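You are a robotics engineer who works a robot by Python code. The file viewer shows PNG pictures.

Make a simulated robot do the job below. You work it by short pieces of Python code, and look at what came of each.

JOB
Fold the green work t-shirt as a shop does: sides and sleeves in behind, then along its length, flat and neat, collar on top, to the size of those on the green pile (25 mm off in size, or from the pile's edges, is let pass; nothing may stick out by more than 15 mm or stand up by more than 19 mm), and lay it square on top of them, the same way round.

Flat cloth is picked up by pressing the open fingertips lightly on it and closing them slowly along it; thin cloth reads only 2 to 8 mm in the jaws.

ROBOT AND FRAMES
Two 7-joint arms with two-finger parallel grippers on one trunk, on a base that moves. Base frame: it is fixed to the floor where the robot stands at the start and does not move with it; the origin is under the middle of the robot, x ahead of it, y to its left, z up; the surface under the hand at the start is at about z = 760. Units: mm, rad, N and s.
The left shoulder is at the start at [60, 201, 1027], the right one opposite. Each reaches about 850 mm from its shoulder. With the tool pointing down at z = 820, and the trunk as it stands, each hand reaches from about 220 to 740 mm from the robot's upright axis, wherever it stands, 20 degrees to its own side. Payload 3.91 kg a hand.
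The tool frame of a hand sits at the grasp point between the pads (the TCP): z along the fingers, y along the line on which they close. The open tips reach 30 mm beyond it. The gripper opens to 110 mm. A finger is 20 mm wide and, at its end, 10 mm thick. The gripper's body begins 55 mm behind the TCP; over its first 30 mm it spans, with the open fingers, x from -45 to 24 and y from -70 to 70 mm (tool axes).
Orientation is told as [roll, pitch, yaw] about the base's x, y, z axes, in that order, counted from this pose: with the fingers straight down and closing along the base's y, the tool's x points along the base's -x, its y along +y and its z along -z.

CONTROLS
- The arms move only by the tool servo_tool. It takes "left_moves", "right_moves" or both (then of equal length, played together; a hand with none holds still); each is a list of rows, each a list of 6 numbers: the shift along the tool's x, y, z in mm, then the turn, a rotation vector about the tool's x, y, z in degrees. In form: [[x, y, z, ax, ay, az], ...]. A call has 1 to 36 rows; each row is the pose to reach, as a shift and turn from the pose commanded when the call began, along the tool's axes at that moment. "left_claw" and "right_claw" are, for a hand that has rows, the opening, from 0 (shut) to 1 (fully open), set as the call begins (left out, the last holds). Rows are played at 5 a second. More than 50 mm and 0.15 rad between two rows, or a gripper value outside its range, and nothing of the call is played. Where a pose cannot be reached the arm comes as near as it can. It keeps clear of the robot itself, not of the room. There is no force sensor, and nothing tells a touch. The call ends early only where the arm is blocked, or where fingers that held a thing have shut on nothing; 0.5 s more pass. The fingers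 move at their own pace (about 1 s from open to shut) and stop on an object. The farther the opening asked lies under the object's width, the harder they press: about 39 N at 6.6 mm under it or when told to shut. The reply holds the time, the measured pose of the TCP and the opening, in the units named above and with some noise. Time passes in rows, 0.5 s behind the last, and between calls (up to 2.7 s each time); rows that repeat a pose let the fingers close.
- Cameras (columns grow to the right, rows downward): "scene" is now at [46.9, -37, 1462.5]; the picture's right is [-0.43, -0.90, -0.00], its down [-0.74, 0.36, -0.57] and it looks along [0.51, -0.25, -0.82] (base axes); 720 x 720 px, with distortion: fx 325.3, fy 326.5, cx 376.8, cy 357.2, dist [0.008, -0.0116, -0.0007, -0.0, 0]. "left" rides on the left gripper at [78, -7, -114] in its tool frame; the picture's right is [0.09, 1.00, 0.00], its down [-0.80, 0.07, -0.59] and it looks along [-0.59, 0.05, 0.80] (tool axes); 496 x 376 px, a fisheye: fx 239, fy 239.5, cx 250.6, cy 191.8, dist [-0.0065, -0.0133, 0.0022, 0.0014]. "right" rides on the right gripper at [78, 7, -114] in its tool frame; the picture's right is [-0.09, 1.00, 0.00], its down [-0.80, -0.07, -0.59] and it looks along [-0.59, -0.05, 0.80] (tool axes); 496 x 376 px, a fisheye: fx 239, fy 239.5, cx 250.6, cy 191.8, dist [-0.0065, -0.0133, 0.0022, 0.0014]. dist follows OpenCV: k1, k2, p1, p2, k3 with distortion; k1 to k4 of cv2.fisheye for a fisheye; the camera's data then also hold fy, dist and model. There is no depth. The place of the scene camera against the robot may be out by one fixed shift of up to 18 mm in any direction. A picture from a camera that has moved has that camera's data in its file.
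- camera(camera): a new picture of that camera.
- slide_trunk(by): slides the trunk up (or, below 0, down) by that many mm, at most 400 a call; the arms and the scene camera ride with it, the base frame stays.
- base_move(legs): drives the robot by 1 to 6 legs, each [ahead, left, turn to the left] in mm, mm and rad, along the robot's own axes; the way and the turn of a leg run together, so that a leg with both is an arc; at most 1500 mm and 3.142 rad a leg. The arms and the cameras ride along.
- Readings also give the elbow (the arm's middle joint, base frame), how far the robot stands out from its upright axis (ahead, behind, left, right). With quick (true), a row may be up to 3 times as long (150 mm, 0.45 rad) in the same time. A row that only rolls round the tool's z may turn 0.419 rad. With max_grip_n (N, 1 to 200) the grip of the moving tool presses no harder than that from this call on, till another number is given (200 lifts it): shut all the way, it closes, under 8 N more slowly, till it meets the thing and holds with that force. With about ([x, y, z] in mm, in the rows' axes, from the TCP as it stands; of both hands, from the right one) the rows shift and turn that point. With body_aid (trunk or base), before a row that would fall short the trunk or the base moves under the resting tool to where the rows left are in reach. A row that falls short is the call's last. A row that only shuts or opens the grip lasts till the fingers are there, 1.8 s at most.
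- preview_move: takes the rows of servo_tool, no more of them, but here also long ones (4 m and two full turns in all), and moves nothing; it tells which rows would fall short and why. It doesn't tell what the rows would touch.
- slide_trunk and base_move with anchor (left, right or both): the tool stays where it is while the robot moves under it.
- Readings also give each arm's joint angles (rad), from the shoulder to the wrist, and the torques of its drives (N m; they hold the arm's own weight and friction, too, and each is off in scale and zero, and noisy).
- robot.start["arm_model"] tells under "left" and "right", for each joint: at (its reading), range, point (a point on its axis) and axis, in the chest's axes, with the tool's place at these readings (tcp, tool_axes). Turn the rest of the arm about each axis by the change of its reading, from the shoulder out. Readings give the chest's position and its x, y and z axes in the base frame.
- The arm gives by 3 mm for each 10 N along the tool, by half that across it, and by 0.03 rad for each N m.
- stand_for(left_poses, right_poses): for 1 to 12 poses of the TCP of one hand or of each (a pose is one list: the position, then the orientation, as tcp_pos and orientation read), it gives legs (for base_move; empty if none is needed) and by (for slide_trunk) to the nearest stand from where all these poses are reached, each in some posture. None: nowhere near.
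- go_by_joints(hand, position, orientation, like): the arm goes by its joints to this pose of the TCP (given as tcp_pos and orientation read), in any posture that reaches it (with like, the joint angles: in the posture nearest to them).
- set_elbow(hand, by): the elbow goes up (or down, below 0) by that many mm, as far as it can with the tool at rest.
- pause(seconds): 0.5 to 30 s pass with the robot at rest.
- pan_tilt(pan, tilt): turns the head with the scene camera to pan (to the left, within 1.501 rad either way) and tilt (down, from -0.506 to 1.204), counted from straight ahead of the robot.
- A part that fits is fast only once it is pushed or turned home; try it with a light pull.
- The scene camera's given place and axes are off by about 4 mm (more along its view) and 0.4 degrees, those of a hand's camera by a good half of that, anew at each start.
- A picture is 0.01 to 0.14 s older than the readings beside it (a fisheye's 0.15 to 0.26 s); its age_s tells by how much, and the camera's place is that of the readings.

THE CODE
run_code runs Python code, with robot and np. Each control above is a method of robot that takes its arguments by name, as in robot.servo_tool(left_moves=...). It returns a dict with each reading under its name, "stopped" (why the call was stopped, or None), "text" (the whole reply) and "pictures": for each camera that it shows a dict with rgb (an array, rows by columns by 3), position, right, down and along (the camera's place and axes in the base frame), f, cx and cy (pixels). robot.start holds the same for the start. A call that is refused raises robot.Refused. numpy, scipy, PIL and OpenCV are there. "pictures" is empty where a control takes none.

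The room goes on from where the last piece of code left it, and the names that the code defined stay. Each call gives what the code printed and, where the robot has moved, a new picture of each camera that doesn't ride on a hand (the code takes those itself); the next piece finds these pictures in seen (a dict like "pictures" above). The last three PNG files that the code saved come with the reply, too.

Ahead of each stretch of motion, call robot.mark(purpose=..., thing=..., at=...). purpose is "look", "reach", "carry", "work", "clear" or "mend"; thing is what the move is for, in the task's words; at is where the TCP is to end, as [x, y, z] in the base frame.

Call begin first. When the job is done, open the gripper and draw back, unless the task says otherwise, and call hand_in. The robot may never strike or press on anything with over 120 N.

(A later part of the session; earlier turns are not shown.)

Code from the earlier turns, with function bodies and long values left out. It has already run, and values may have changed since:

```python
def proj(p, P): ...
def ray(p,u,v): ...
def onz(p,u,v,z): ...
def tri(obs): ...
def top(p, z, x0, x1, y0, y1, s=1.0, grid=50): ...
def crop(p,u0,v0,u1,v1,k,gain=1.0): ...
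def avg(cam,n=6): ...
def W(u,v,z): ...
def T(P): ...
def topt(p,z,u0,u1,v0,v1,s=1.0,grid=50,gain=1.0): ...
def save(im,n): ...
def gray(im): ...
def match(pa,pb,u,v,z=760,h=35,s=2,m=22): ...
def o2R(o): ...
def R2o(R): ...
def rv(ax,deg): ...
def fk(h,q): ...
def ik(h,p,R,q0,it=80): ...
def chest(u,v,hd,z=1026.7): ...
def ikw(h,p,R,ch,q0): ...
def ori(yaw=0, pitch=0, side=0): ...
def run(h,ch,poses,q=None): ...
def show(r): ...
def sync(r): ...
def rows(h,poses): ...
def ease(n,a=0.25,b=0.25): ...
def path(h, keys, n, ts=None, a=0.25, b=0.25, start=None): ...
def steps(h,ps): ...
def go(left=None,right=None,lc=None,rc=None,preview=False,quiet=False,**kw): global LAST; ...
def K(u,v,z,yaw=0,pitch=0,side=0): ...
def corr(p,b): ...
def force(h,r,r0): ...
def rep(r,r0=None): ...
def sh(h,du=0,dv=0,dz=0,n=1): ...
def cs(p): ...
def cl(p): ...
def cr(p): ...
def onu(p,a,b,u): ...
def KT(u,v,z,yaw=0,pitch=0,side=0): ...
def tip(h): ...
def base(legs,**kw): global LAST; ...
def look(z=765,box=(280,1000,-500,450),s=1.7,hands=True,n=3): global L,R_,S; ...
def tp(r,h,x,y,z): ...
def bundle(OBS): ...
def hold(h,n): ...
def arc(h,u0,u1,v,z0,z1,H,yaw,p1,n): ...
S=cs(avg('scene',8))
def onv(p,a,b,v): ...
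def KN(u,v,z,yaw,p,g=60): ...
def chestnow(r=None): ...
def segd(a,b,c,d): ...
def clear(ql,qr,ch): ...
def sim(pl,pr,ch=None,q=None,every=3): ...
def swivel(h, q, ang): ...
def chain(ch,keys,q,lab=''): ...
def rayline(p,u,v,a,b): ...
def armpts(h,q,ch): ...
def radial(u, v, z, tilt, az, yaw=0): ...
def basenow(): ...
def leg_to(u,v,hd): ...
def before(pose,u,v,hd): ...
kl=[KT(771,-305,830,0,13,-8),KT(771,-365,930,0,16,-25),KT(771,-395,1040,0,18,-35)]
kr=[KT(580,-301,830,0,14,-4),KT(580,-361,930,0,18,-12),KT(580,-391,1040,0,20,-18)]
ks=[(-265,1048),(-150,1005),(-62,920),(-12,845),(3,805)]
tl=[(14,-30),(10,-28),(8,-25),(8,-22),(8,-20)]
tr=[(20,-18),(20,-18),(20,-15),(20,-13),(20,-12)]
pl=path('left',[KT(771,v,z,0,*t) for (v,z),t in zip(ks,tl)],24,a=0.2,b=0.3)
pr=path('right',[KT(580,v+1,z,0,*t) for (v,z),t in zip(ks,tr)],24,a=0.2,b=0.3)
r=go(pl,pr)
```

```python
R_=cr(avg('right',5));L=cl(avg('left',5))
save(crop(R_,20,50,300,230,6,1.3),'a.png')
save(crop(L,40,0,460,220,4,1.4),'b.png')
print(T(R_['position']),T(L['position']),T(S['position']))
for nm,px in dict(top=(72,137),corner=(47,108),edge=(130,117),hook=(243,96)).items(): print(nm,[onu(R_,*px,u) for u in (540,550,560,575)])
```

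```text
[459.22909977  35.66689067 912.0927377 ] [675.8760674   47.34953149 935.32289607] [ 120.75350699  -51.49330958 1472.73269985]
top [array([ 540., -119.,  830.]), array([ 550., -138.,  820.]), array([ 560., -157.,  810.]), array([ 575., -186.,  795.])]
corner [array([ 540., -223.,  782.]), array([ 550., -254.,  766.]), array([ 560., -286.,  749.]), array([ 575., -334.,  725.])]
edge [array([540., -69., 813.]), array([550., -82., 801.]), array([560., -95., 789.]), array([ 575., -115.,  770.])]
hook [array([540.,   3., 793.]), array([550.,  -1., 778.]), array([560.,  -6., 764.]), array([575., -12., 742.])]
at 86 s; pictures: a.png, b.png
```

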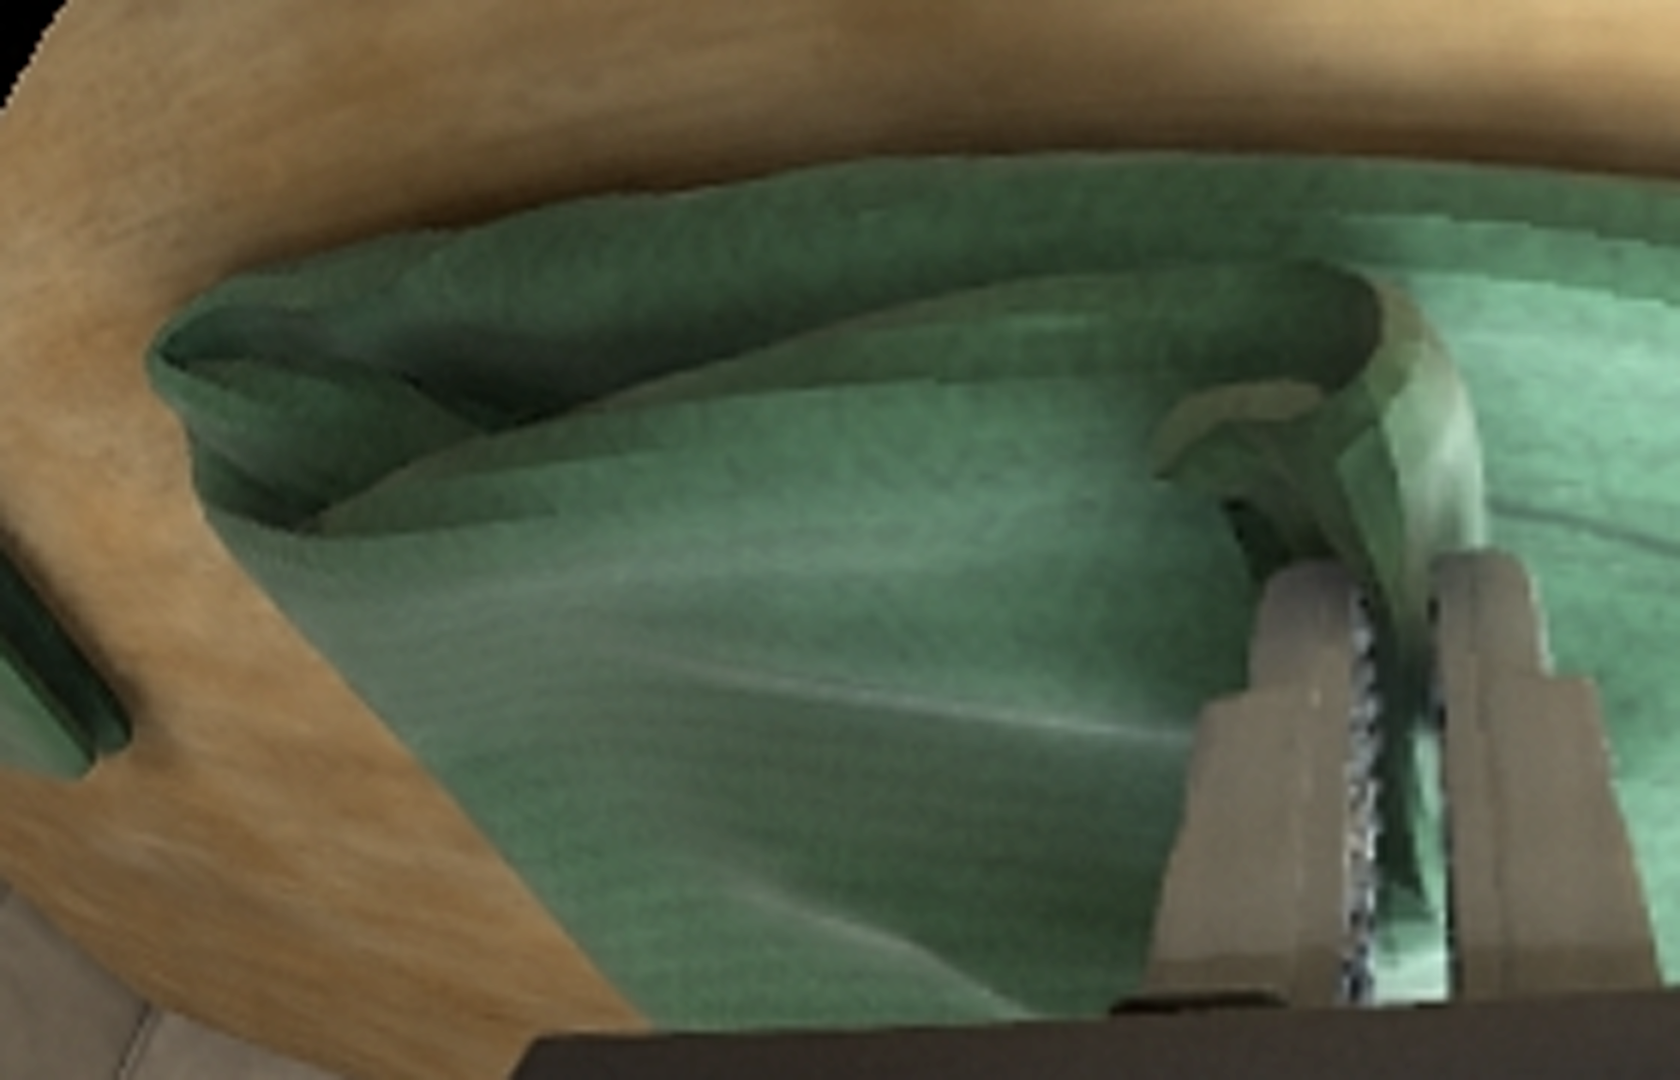

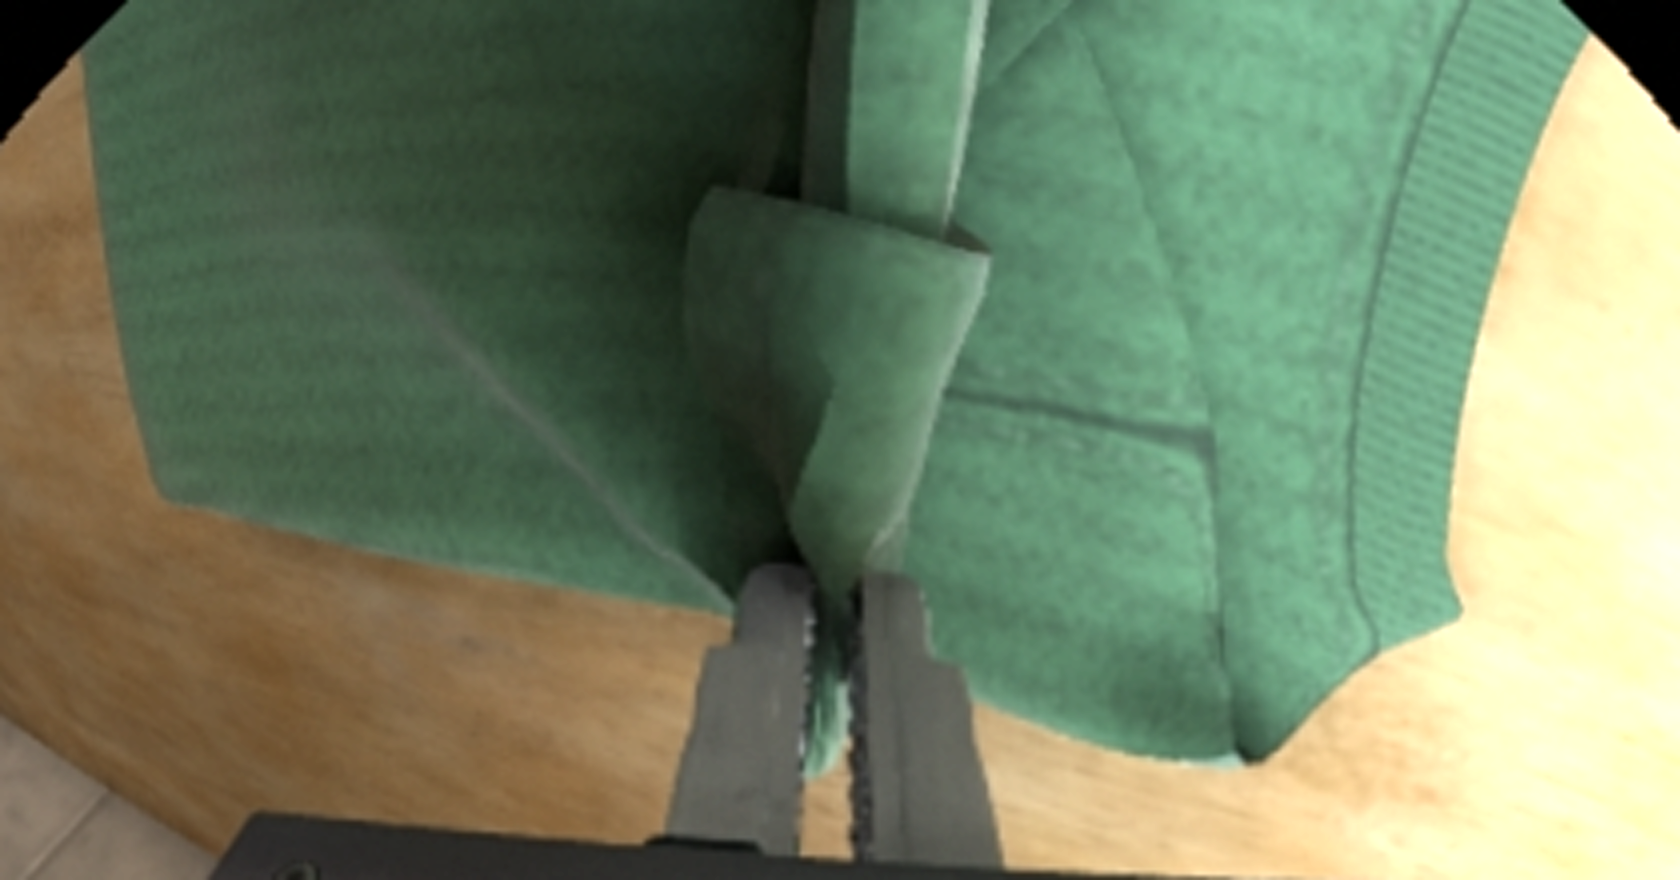

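```python
def KS(u,v,z,p,s,g):
    # pose from the inner tip edge of the finger on the -v side
    R=ori(0,p,s); return (W(u,v,z)+R[:,1]*g/2-30*R[:,2],R)
p1l=path('left',[KT(770,14,797,0,8,-16)],3); p1r=path('right',[KT(578,11,797,0,20,-10)],3)
g=54
p2l=path('left',[KT(770,15,796,0,8,-8)],4,start=p1l[-1]); p2r=path('right',[KT(578,12,796,0,20,-4)],4,start=p1r[-1])
ts=[0,0.15,0.3,0.55,0.85,1]
p3l=path('left',[KS(770,-10,789,6,0,g),KS(770,8,783,6,3,g),KS(770,45,779,6,3,g),KS(770,88,776,6,3,g),KS(770,92,805,6,0,g)],15,ts,a=0.1,b=0.15,start=p2l[-1])
p3r=path('right',[KS(578,-13,790,20,4,g),KS(578,5,784,20,9,g),KS(578,42,780,20,10,g),KS(578,85,777,20,10,g),KS(578,89,805,20,10,g)],15,ts,a=0.1,b=0.15,start=p2r[-1])
sim(p1l+p2l+p3l,p1r+p2r+p3r,every=3); go(p1l+p2l+p3l,p1r+p2r+p3r,preview=True)
```

```text
2 [766.  22. 826.] [568.  16. 825.] err 0 0 clear 42 (0, 1) [ 0.42  0.81 -0.12  1.27  0.08  0.75 -0.03] [-1.13  1.45 -0.15  0.95 -0.44  0.88  0.78]
5 [766.  20. 825.] [568.  14. 824.] err 0 0 clear 44 (0, 1) [ 0.31  0.82 -0.22  1.26 -0.    0.76  0.07] [-1.1   1.41 -0.12  1.02 -0.41  0.8   0.77]
8 [767.  17. 821.] [568.  12. 821.] err 0 0 clear 48 (0, 1) [ 0.23  0.87 -0.31  1.22 -0.07  0.81  0.16] [-1.04  1.37 -0.08  1.08 -0.39  0.69  0.75]
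11 [767.  36. 814.] [568.  30. 816.] err 0 0 clear 53 (0, 1) [ 0.2   0.9  -0.37  1.2  -0.13  0.83  0.2 ] [-0.99  1.37 -0.01  1.11 -0.35  0.59  0.72]
14 [767.  71. 810.] [568.  64. 812.] err 0 0 clear 44 (0, 1) [ 0.26  0.88 -0.36  1.22 -0.13  0.81  0.13] [-1.03  1.43  0.    1.02 -0.34  0.63  0.75]
17 [767. 107. 807.] [568. 101. 810.] err 0 0 clear 31 (0, 1) [ 0.33  0.86 -0.35  1.23 -0.12  0.8   0.06] [-1.08  1.51  0.01  0.88 -0.33  0.69  0.79]
20 [767. 119. 831.] [568. 111. 833.] err 0 0 clear 29 (0, 1) [ 0.38  0.8  -0.32  1.22 -0.09  0.84  0.  ] [-1.1   1.48  0.02  0.85 -0.32  0.75  0.79]
21 [767. 119. 835.] [568. 111. 837.] err 0 0 clear 29 (0, 1) [ 0.38  0.79 -0.31  1.22 -0.09  0.85 -0.  ] [-1.1   1.48  0.02  0.85 -0.32  0.76  0.79]
left 22 max step [13.001  0.067]
right 22 max step [13.332  0.065]
every row is in reach
at 86 s; pictures: scene
```

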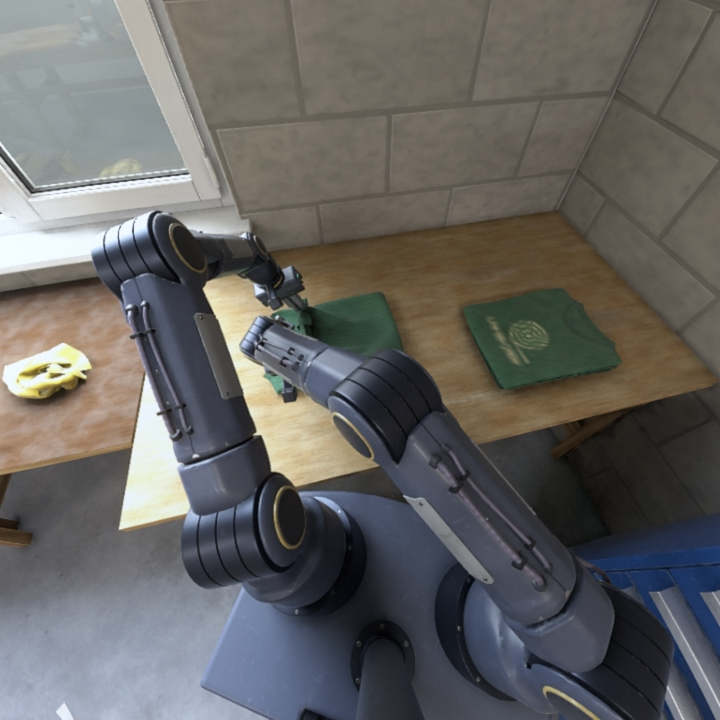

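```python
robot.mark(purpose='work',thing='green work t-shirt',at=p3l[-1][0].round().tolist())
r=go(p1l,p1r,quiet=True)
r=go(p2l,p2r,0.5,0.5,max_grip_n=200); rep(r)
look(z=775,box=(400,950,-500,300),s=2.2)
```

```text
left uvz [767.5  20.1 827.2] z-axis [ 0.142 -0.133 -0.981] y-axis [ 0.002  0.991 -0.134] gap 54.9 q [0.295, 0.824, -0.241, 1.26, -0.023, 0.764, 0.089]
right uvz [567.7  18.1 824.9] z-axis [ 0.341 -0.064 -0.938] y-axis [ 0.     0.998 -0.068] gap 54.6 q [-1.096, 1.408, -0.113, 1.014, -0.407, 0.791, 0.768]
base [ 55.1 -54.1   0. ] hd -30.93 chest z 1026.6 t 89.2 stopped None
left meas-cmd [1.7 1.  1.8] cmd [765.8  19.1 825.4] gap 54.9 tq [-3.11, -17.83, 1.13, -4.75, 0.35, -0.25, -0.04] F 
right meas-cmd [-0.   4.1  0.8] cmd [567.7  14.  824.1] gap 54.6 tq [-2.57, -22.08, 0.53, -4.79, -0.16, -0.22, -0.04] F
at 89 s; pictures: scene, c.png, a.png
```

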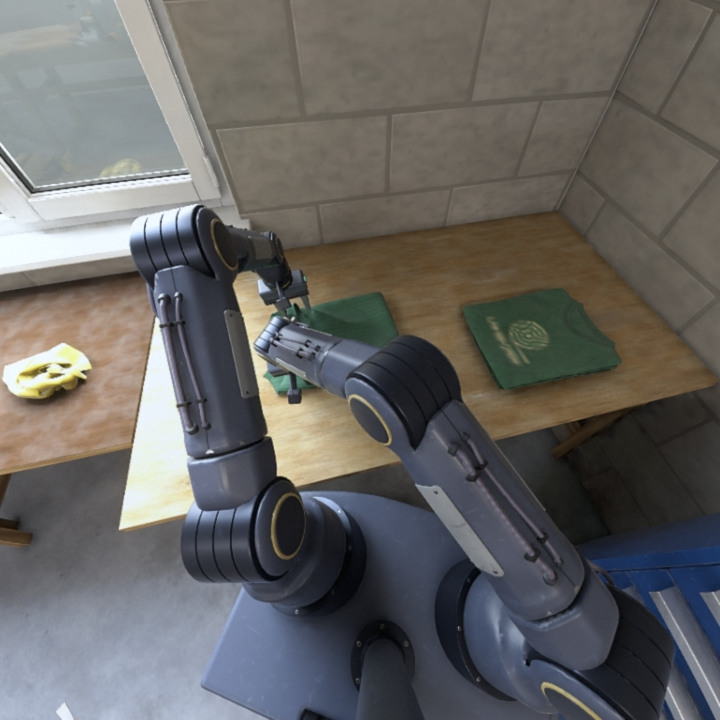

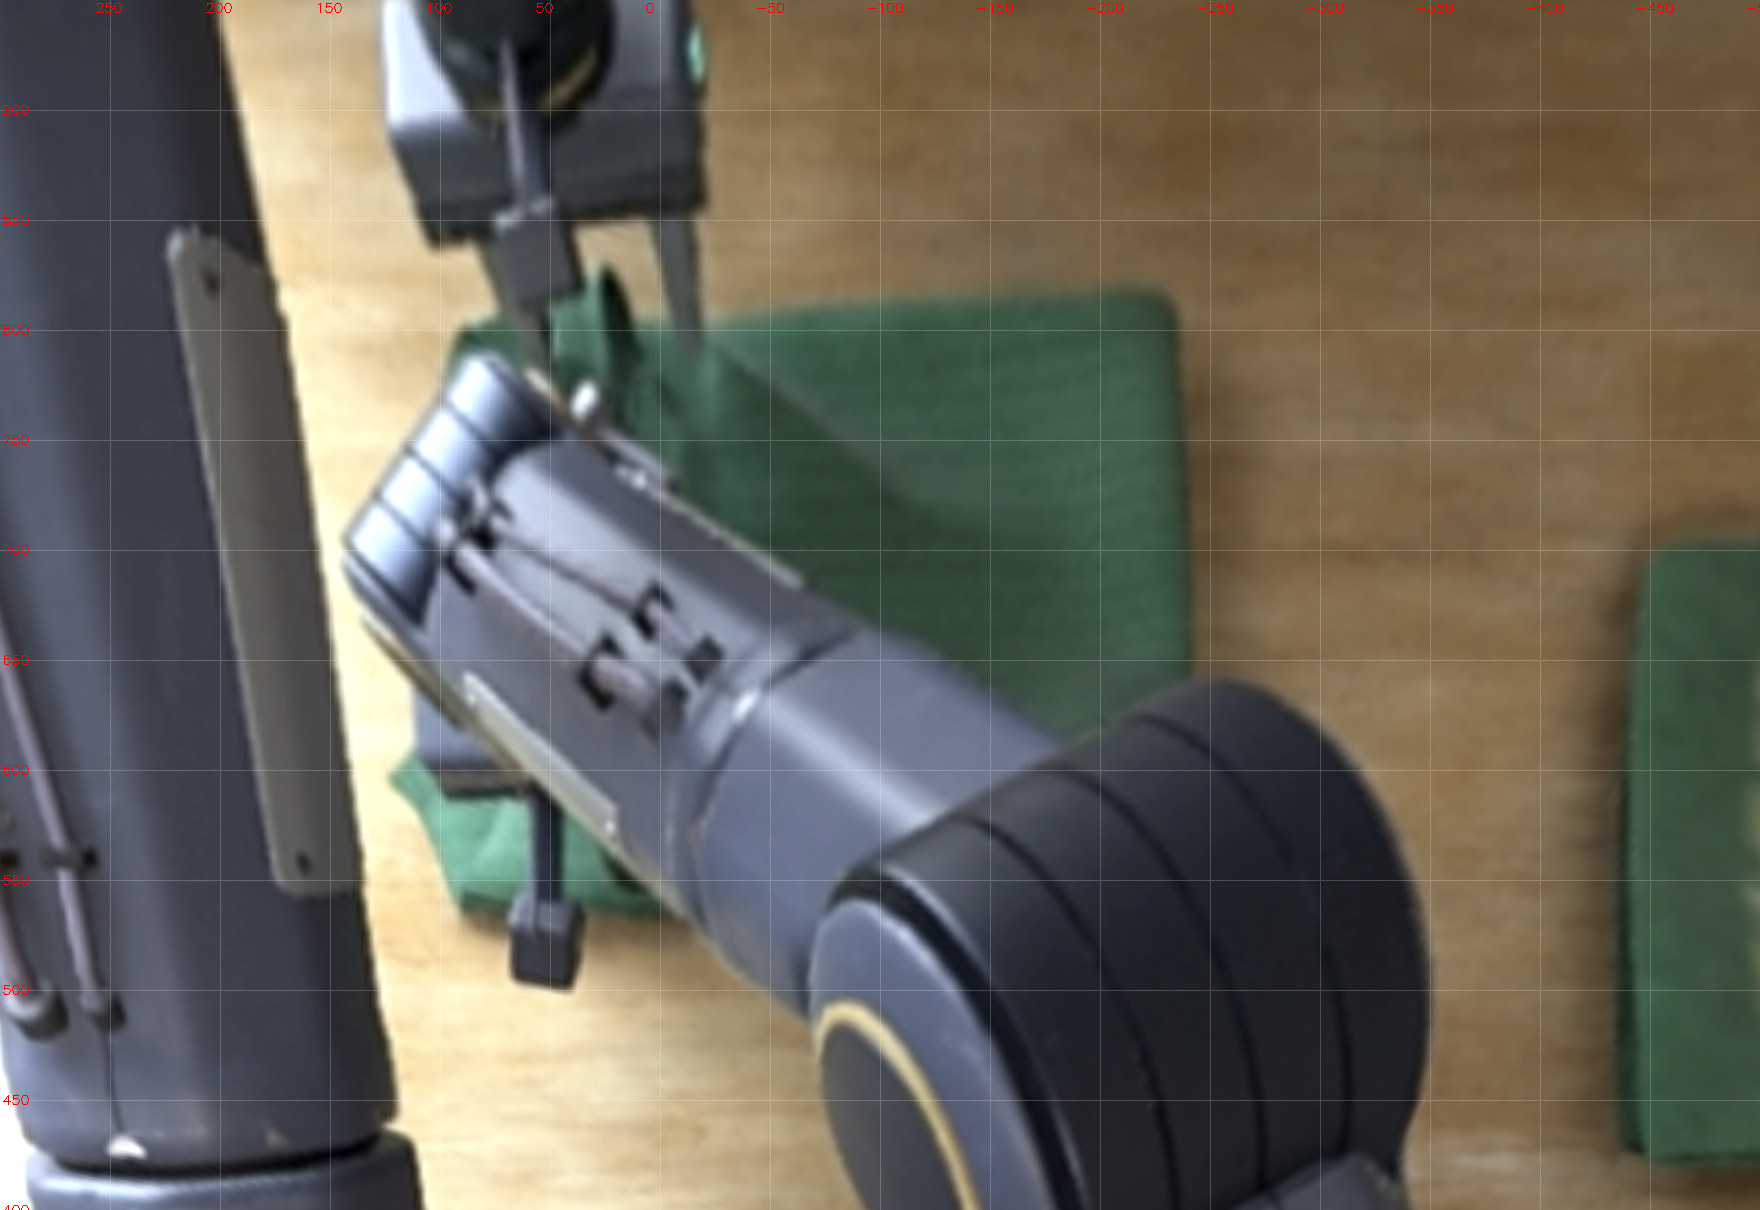

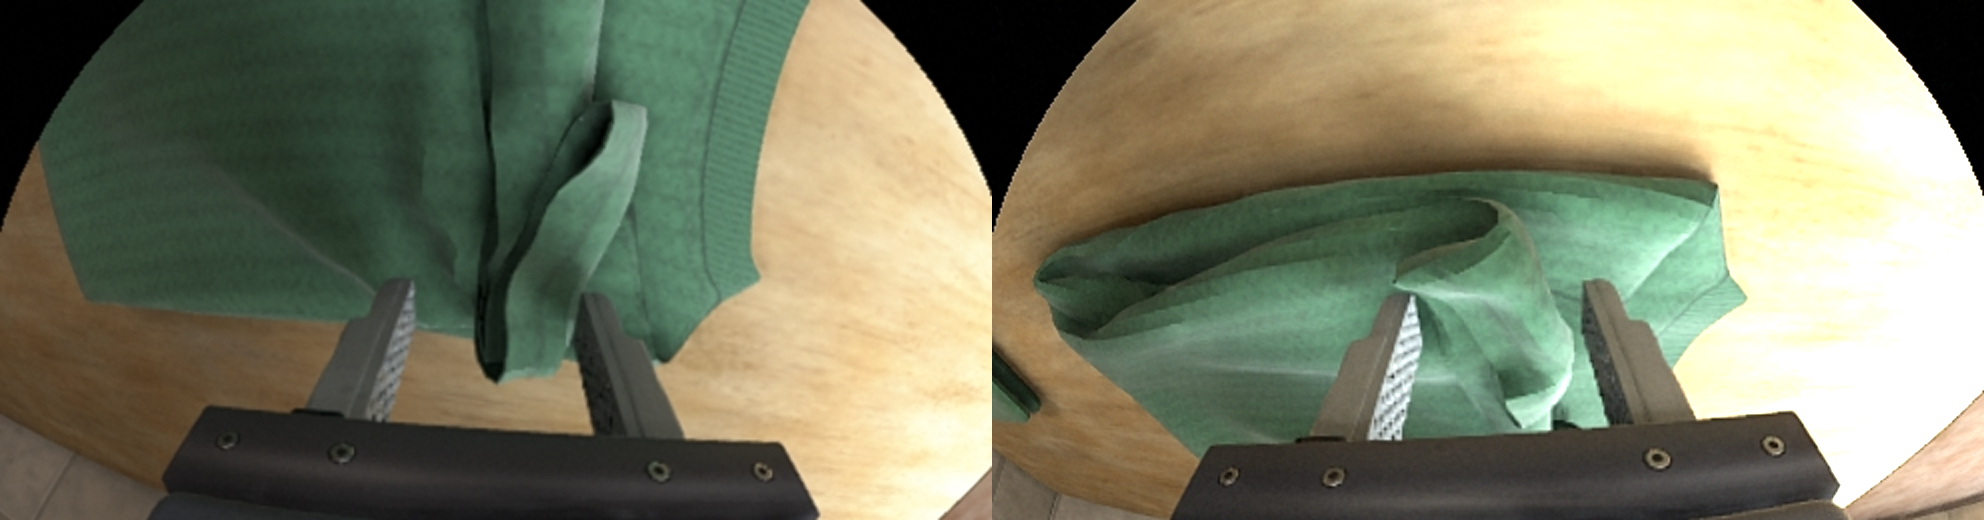

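```python
r=go(p3l,p3r); rep(r)
look(z=775,box=(400,950,-500,300),s=2.2)
save(np.hstack([topt(L,778,500,860,-300,160,2,gain=1.2),topt(R_,778,500,860,-300,160,2,gain=1.1)]),'b.png')
```

```text
left uvz [768.7 120.6 837.2] z-axis [ 0.103  0.009 -0.995] y-axis [0.001 1.    0.009] gap 54.9 q [0.38, 0.789, -0.314, 1.213, -0.094, 0.862, -0.002]
right uvz [567.4 115.2 838.1] z-axis [ 0.344  0.16  -0.925] y-axis [0.    0.985 0.17 ] gap 54.6 q [-1.119, 1.487, 0.009, 0.829, -0.309, 0.773, 0.792]
base [ 55.1 -54.1   0. ] hd -30.93 chest z 1026.6 t 92.7 stopped None
left meas-cmd [1.9 1.6 2.4] cmd [766.9 119.  834.8] gap 54.9 tq [-3.05, -17.36, 0.14, -5.15, 0.16, -0.25, -0.05] F 
right meas-cmd [-0.3  4.5  0.6] cmd [567.7 110.7 837.5] gap 54.6 tq [-2.61, -22.68, 1.49, -5.52, -0.03, -0.3, -0.06] F
at 93 s; pictures: scene, c.png, a.png, b.png
```

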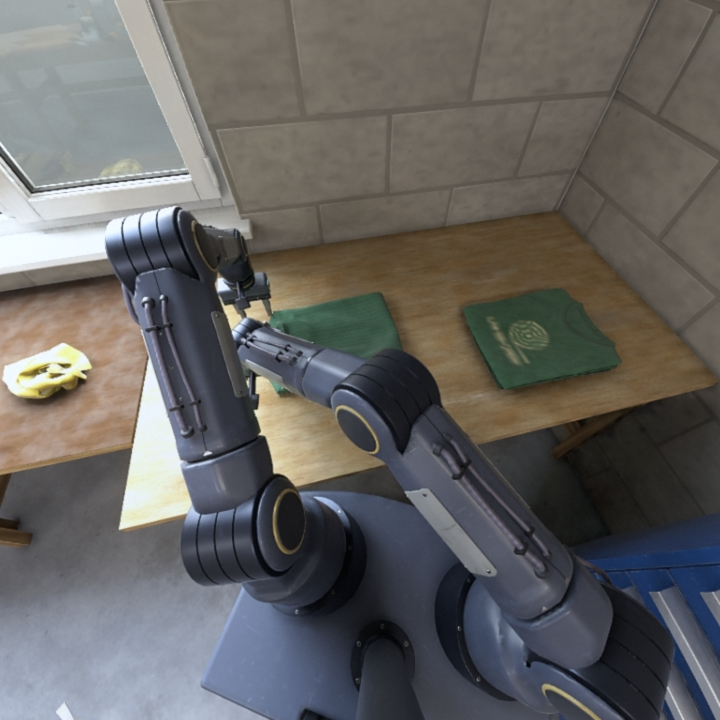

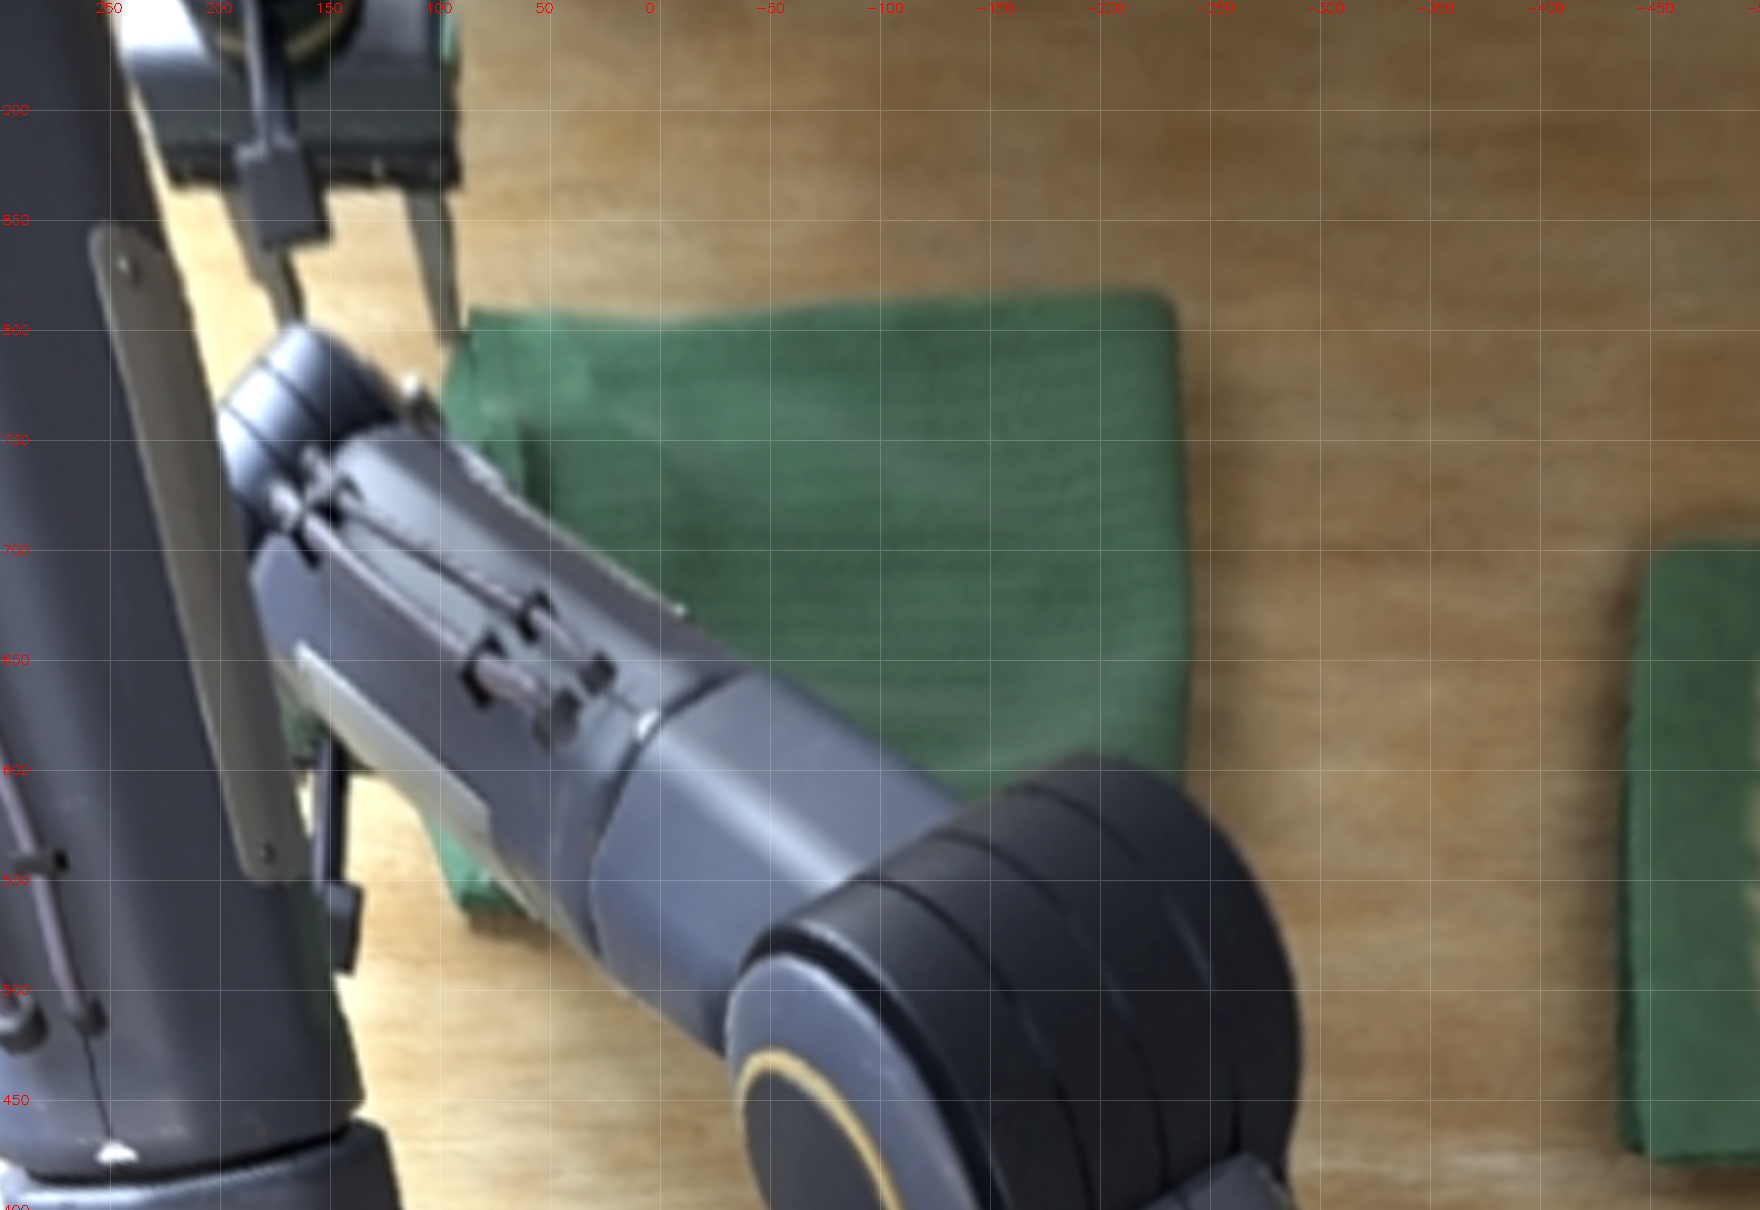

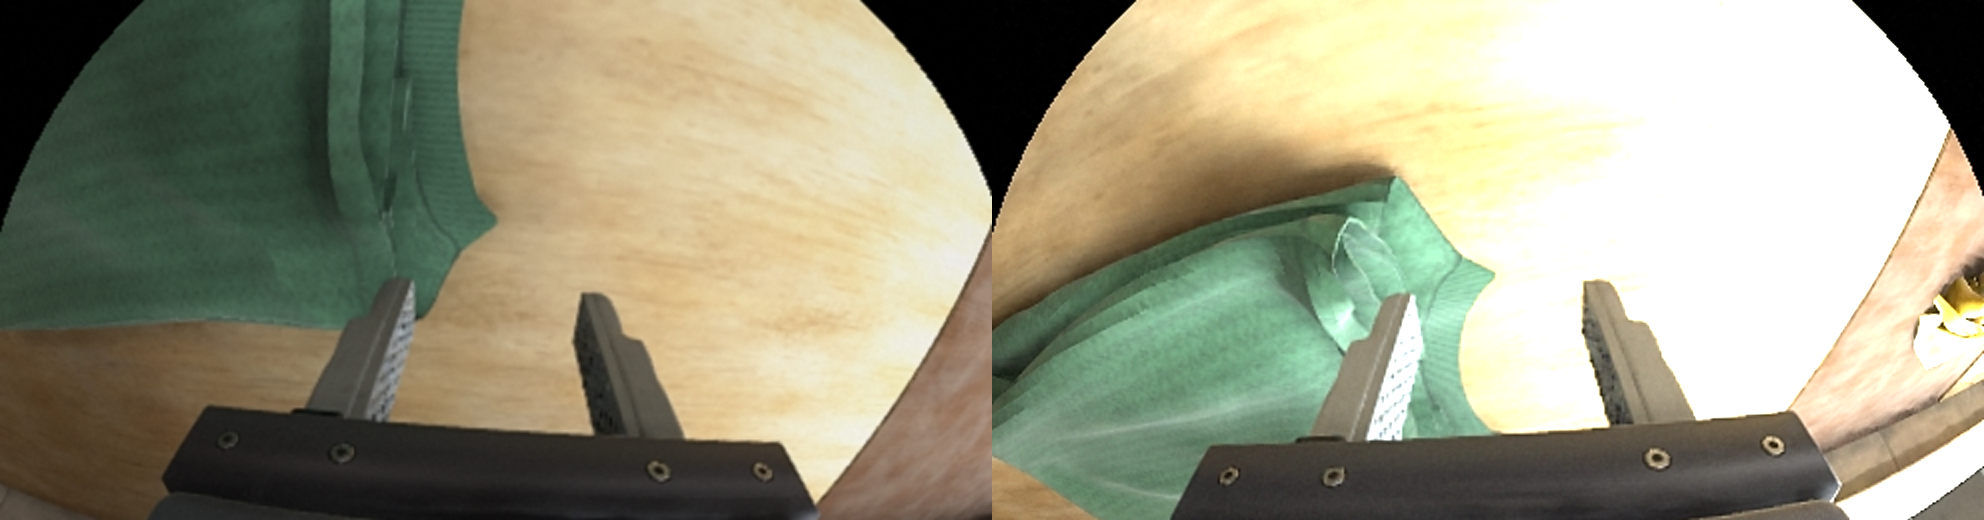

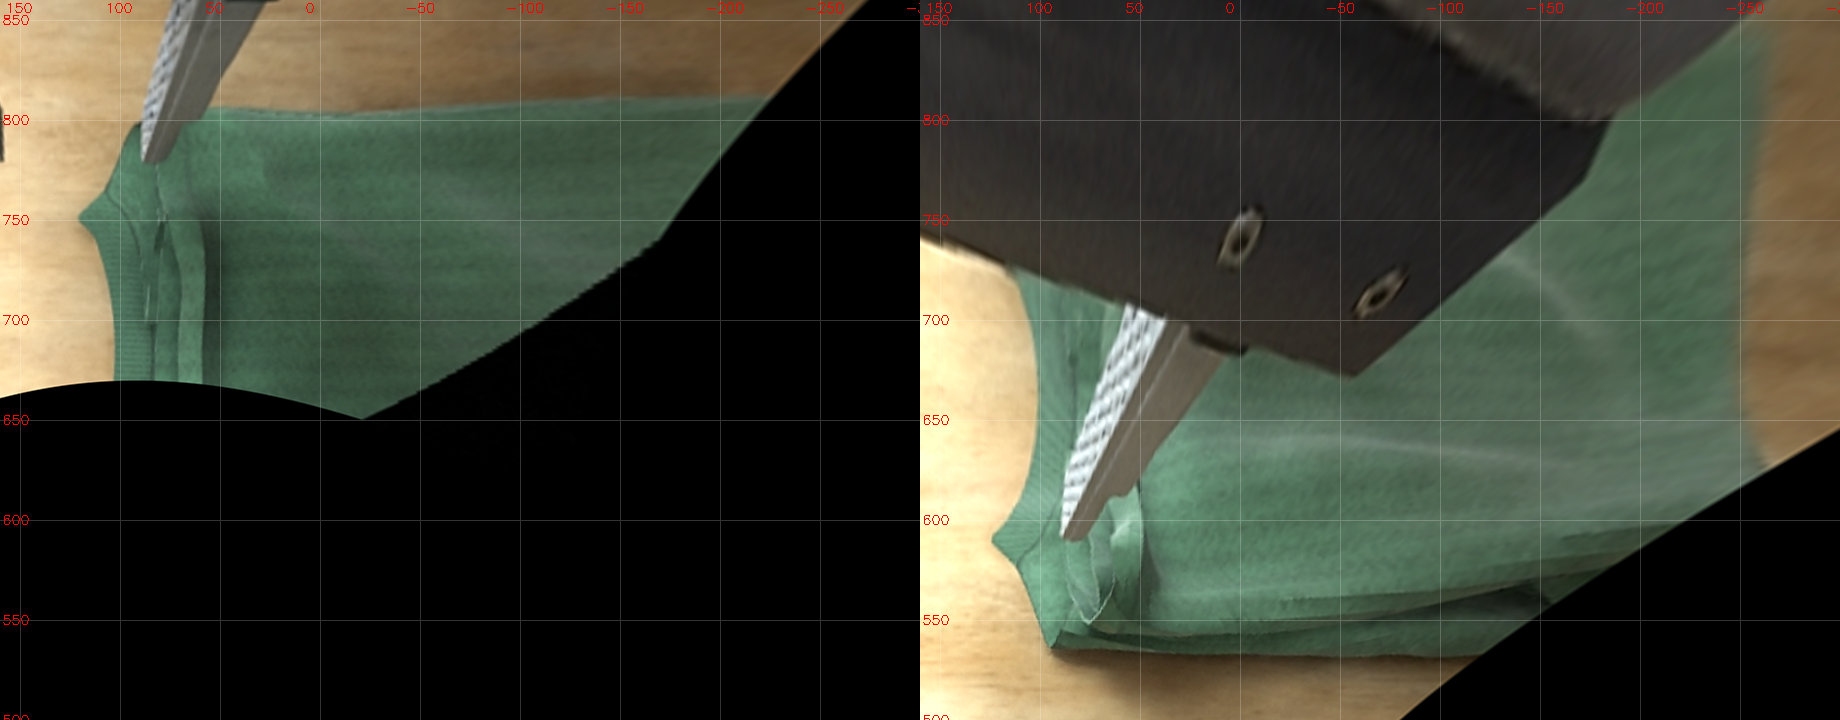

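```python
R_=cr(avg('right',5));L=cl(avg('left',5))
save(np.hstack([crop(L,130,0,270,175,6,1.5),crop(R_,120,60,280,235,6,0.85)]),'a.png')
print(T(R_['position']),T(L['position']))
```

```text
[455.8063948  106.31354005 918.83289135] [680.52277762 116.28837546 945.47997853]
at 93 s; pictures: a.png
```

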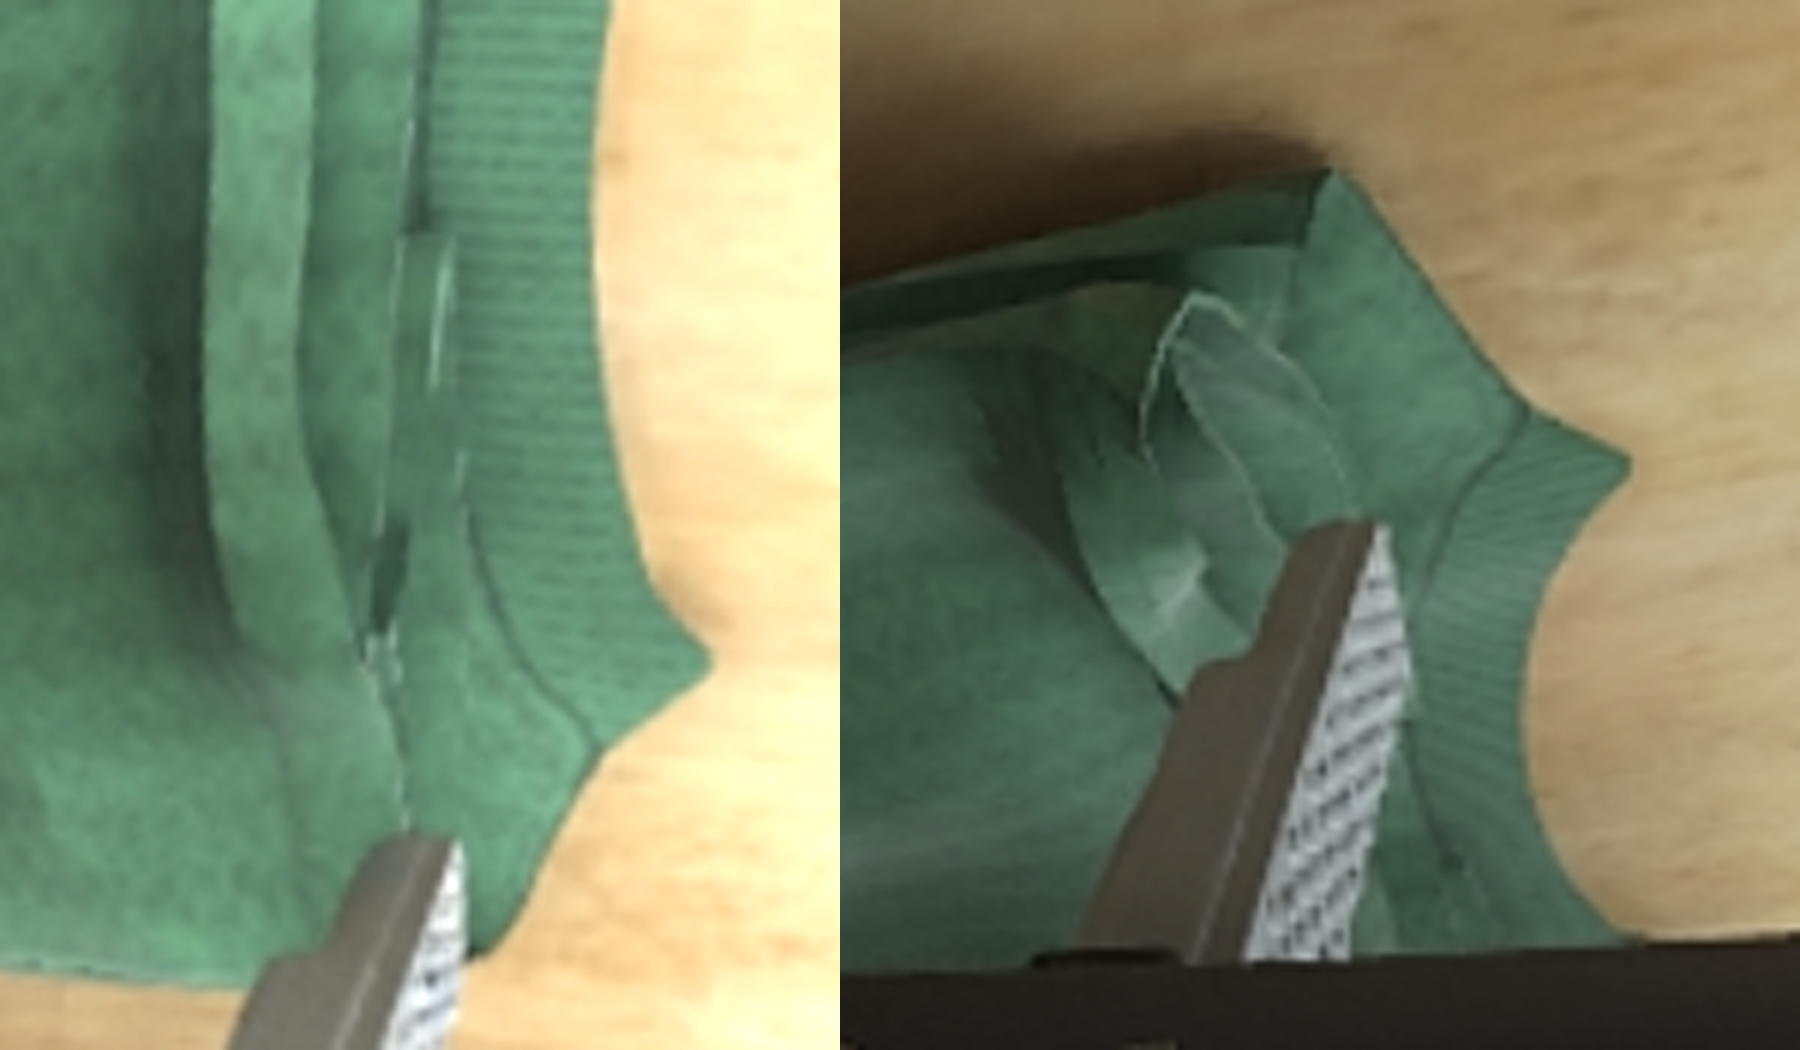

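```python
ts=[0,0.22,0.38,0.5,0.66,0.88,1]
kl=[KS(715,35,808,0,2,g),KS(688,14,783,-3,3,g),KS(688,32,771,-3,4,g),KS(688,58,767,-3,4,g),KS(688,90,766,-3,4,g),KS(688,90,800,-3,0,g)]
kr=[KS(574,35,818,23,10,g),KS(572,12,790,24,10,g),KS(572,28,778,24,10,g),KS(572,54,775,24,10,g),KS(572,86,774,24,10,g),KS(572,86,806,24,10,g)]
pl=path('left',kl,20,ts,a=0.1,b=0.1); pr=path('right',kr,20,ts,a=0.1,b=0.1)
sim(pl,pr,every=3); go(pl,pr,preview=True)
```

```text
2 [738.  85. 838.] [565.  80. 848.] err 0 0 clear 37 (0, 1) [ 0.28  0.76 -0.34  1.32 -0.12  0.87  0.09] [-1.08  1.38 -0.01  1.01 -0.33  0.67  0.78]
5 [703.  50. 833.] [561.  46. 843.] err 0 0 clear 33 (4, 3) [ 0.18  0.76 -0.37  1.41 -0.14  0.88  0.19] [-1.05  1.31 -0.04  1.16 -0.35  0.55  0.79]
8 [690.  47. 807.] [560.  40. 814.] err 0 0 clear 28 (4, 3) [ 0.17  0.81 -0.37  1.43 -0.15  0.85  0.22] [-1.05  1.36 -0.07  1.19 -0.36  0.47  0.81]
11 [690.  75. 799.] [560.  68. 807.] err 0 0 clear 28 (4, 3) [ 0.23  0.8  -0.38  1.44 -0.15  0.83  0.17] [-1.09  1.41 -0.07  1.11 -0.35  0.5   0.84]
14 [690. 104. 798.] [560.  97. 806.] err 0 0 clear 28 (4, 3) [ 0.28  0.78 -0.37  1.45 -0.15  0.82  0.11] [-1.13  1.47 -0.06  1.01 -0.34  0.56  0.86]
17 [690. 116. 810.] [560. 108. 818.] err 0 0 clear 28 (4, 3) [ 0.33  0.74 -0.35  1.45 -0.13  0.84  0.05] [-1.15  1.46 -0.06  0.98 -0.33  0.6   0.86]
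19 [690. 117. 830.] [560. 108. 838.] err 0 0 clear 27 (4, 3) [ 0.34  0.69 -0.33  1.45 -0.11  0.89  0.02] [-1.15  1.43 -0.05  0.98 -0.33  0.63  0.86]
left 20 max step [21.067  0.032]
right 20 max step [1.5605e+01 1.3000e-02]
every row is in reach
at 93 s; pictures: scene
```

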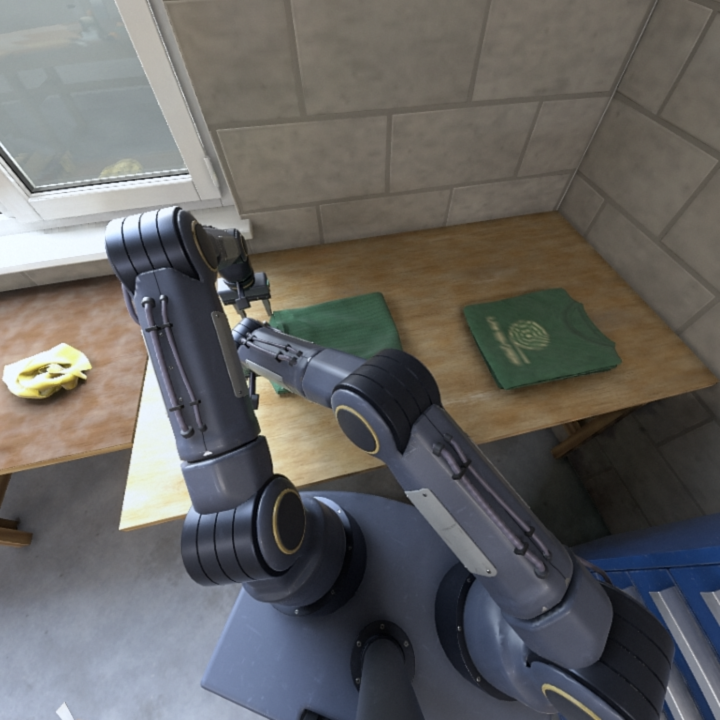

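```python
g2=13
kl=[KS(715,35,808,0,2,g2),KS(688,10,783,-3,3,g2),KS(688,26,771,-3,4,g2),KS(688,55,767,-3,4,g2),KS(688,92,766,-3,4,g2),KS(688,94,800,-3,0,g2)]
kr=[KS(574,30,818,23,8,g2),KS(572,4,792,24,8,g2),KS(572,20,778,24,8,g2),KS(572,50,775,24,8,g2),KS(572,88,774,24,8,g2),KS(572,90,806,24,8,g2)]
pl=path('left',kl,20,ts,a=0.1,b=0.1); pr=path('right',kr,20,ts,a=0.1,b=0.1)
sim(pl,pr,every=5)
robot.mark(purpose='work',thing='green work t-shirt',at=pl[-1][0].round().tolist())
r=go(pl,pr,0.12,0.12); rep(r)
look(z=775,box=(400,950,-500,300),s=2.2)
save(np.hstack([topt(L,778,500,860,-300,160,2,gain=1.2),topt(R_,778,500,860,-300,160,2,gain=1.1)]),'b.png')
```

```text
4 [715.  40. 838.] [562.  32. 846.] err 0 0 clear 40 (4, 3) [ 0.17  0.77 -0.36  1.36 -0.14  0.9   0.2 ] [-1.05  1.3  -0.05  1.17 -0.36  0.57  0.77]
9 [690.  30. 801.] [560.  23. 806.] err 0 0 clear 30 (4, 3) [ 0.14  0.84 -0.38  1.42 -0.15  0.85  0.25] [-1.04  1.35 -0.09  1.22 -0.37  0.46  0.8 ]
14 [690.  83. 797.] [560.  77. 802.] err 0 0 clear 29 (4, 3) [ 0.24  0.8  -0.38  1.45 -0.15  0.82  0.15] [-1.12  1.45 -0.08  1.06 -0.35  0.55  0.85]
19 [690. 100. 830.] [560.  93. 834.] err 0 0 clear 29 (4, 3) [ 0.31  0.7  -0.33  1.45 -0.11  0.88  0.06] [-1.15  1.42 -0.07  1.01 -0.34  0.63  0.85]
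left uvz [691.4 102.  832.5] z-axis [-0.054  0.002 -0.999] y-axis [0.004 1.    0.002] gap 13.0 q [0.314, 0.7, -0.332, 1.443, -0.115, 0.894, 0.049]
right uvz [559.8  96.7 834.3] z-axis [ 0.405  0.125 -0.906] y-axis [0.004 0.99  0.139] gap 13.0 q [-1.159, 1.426, -0.077, 0.991, -0.326, 0.644, 0.852]
base [ 55.1 -54.1   0. ] hd -30.93 chest z 1026.6 t 97.2 stopped None
left meas-cmd [1.9 1.5 2.5] cmd [689.6 100.5 830. ] gap 13.0 tq [-2.32, -16.21, 0.39, -4.42, 0.17, 0.04, 0.0] F 
right meas-cmd [-0.   4.   0.3] cmd [559.8  92.6 834. ] gap 13.0 tq [-2.55, -22.5, 0.84, -4.96, -0.09, -0.43, 0.0] F
at 97 s; pictures: scene, c.png, a.png, b.png
```

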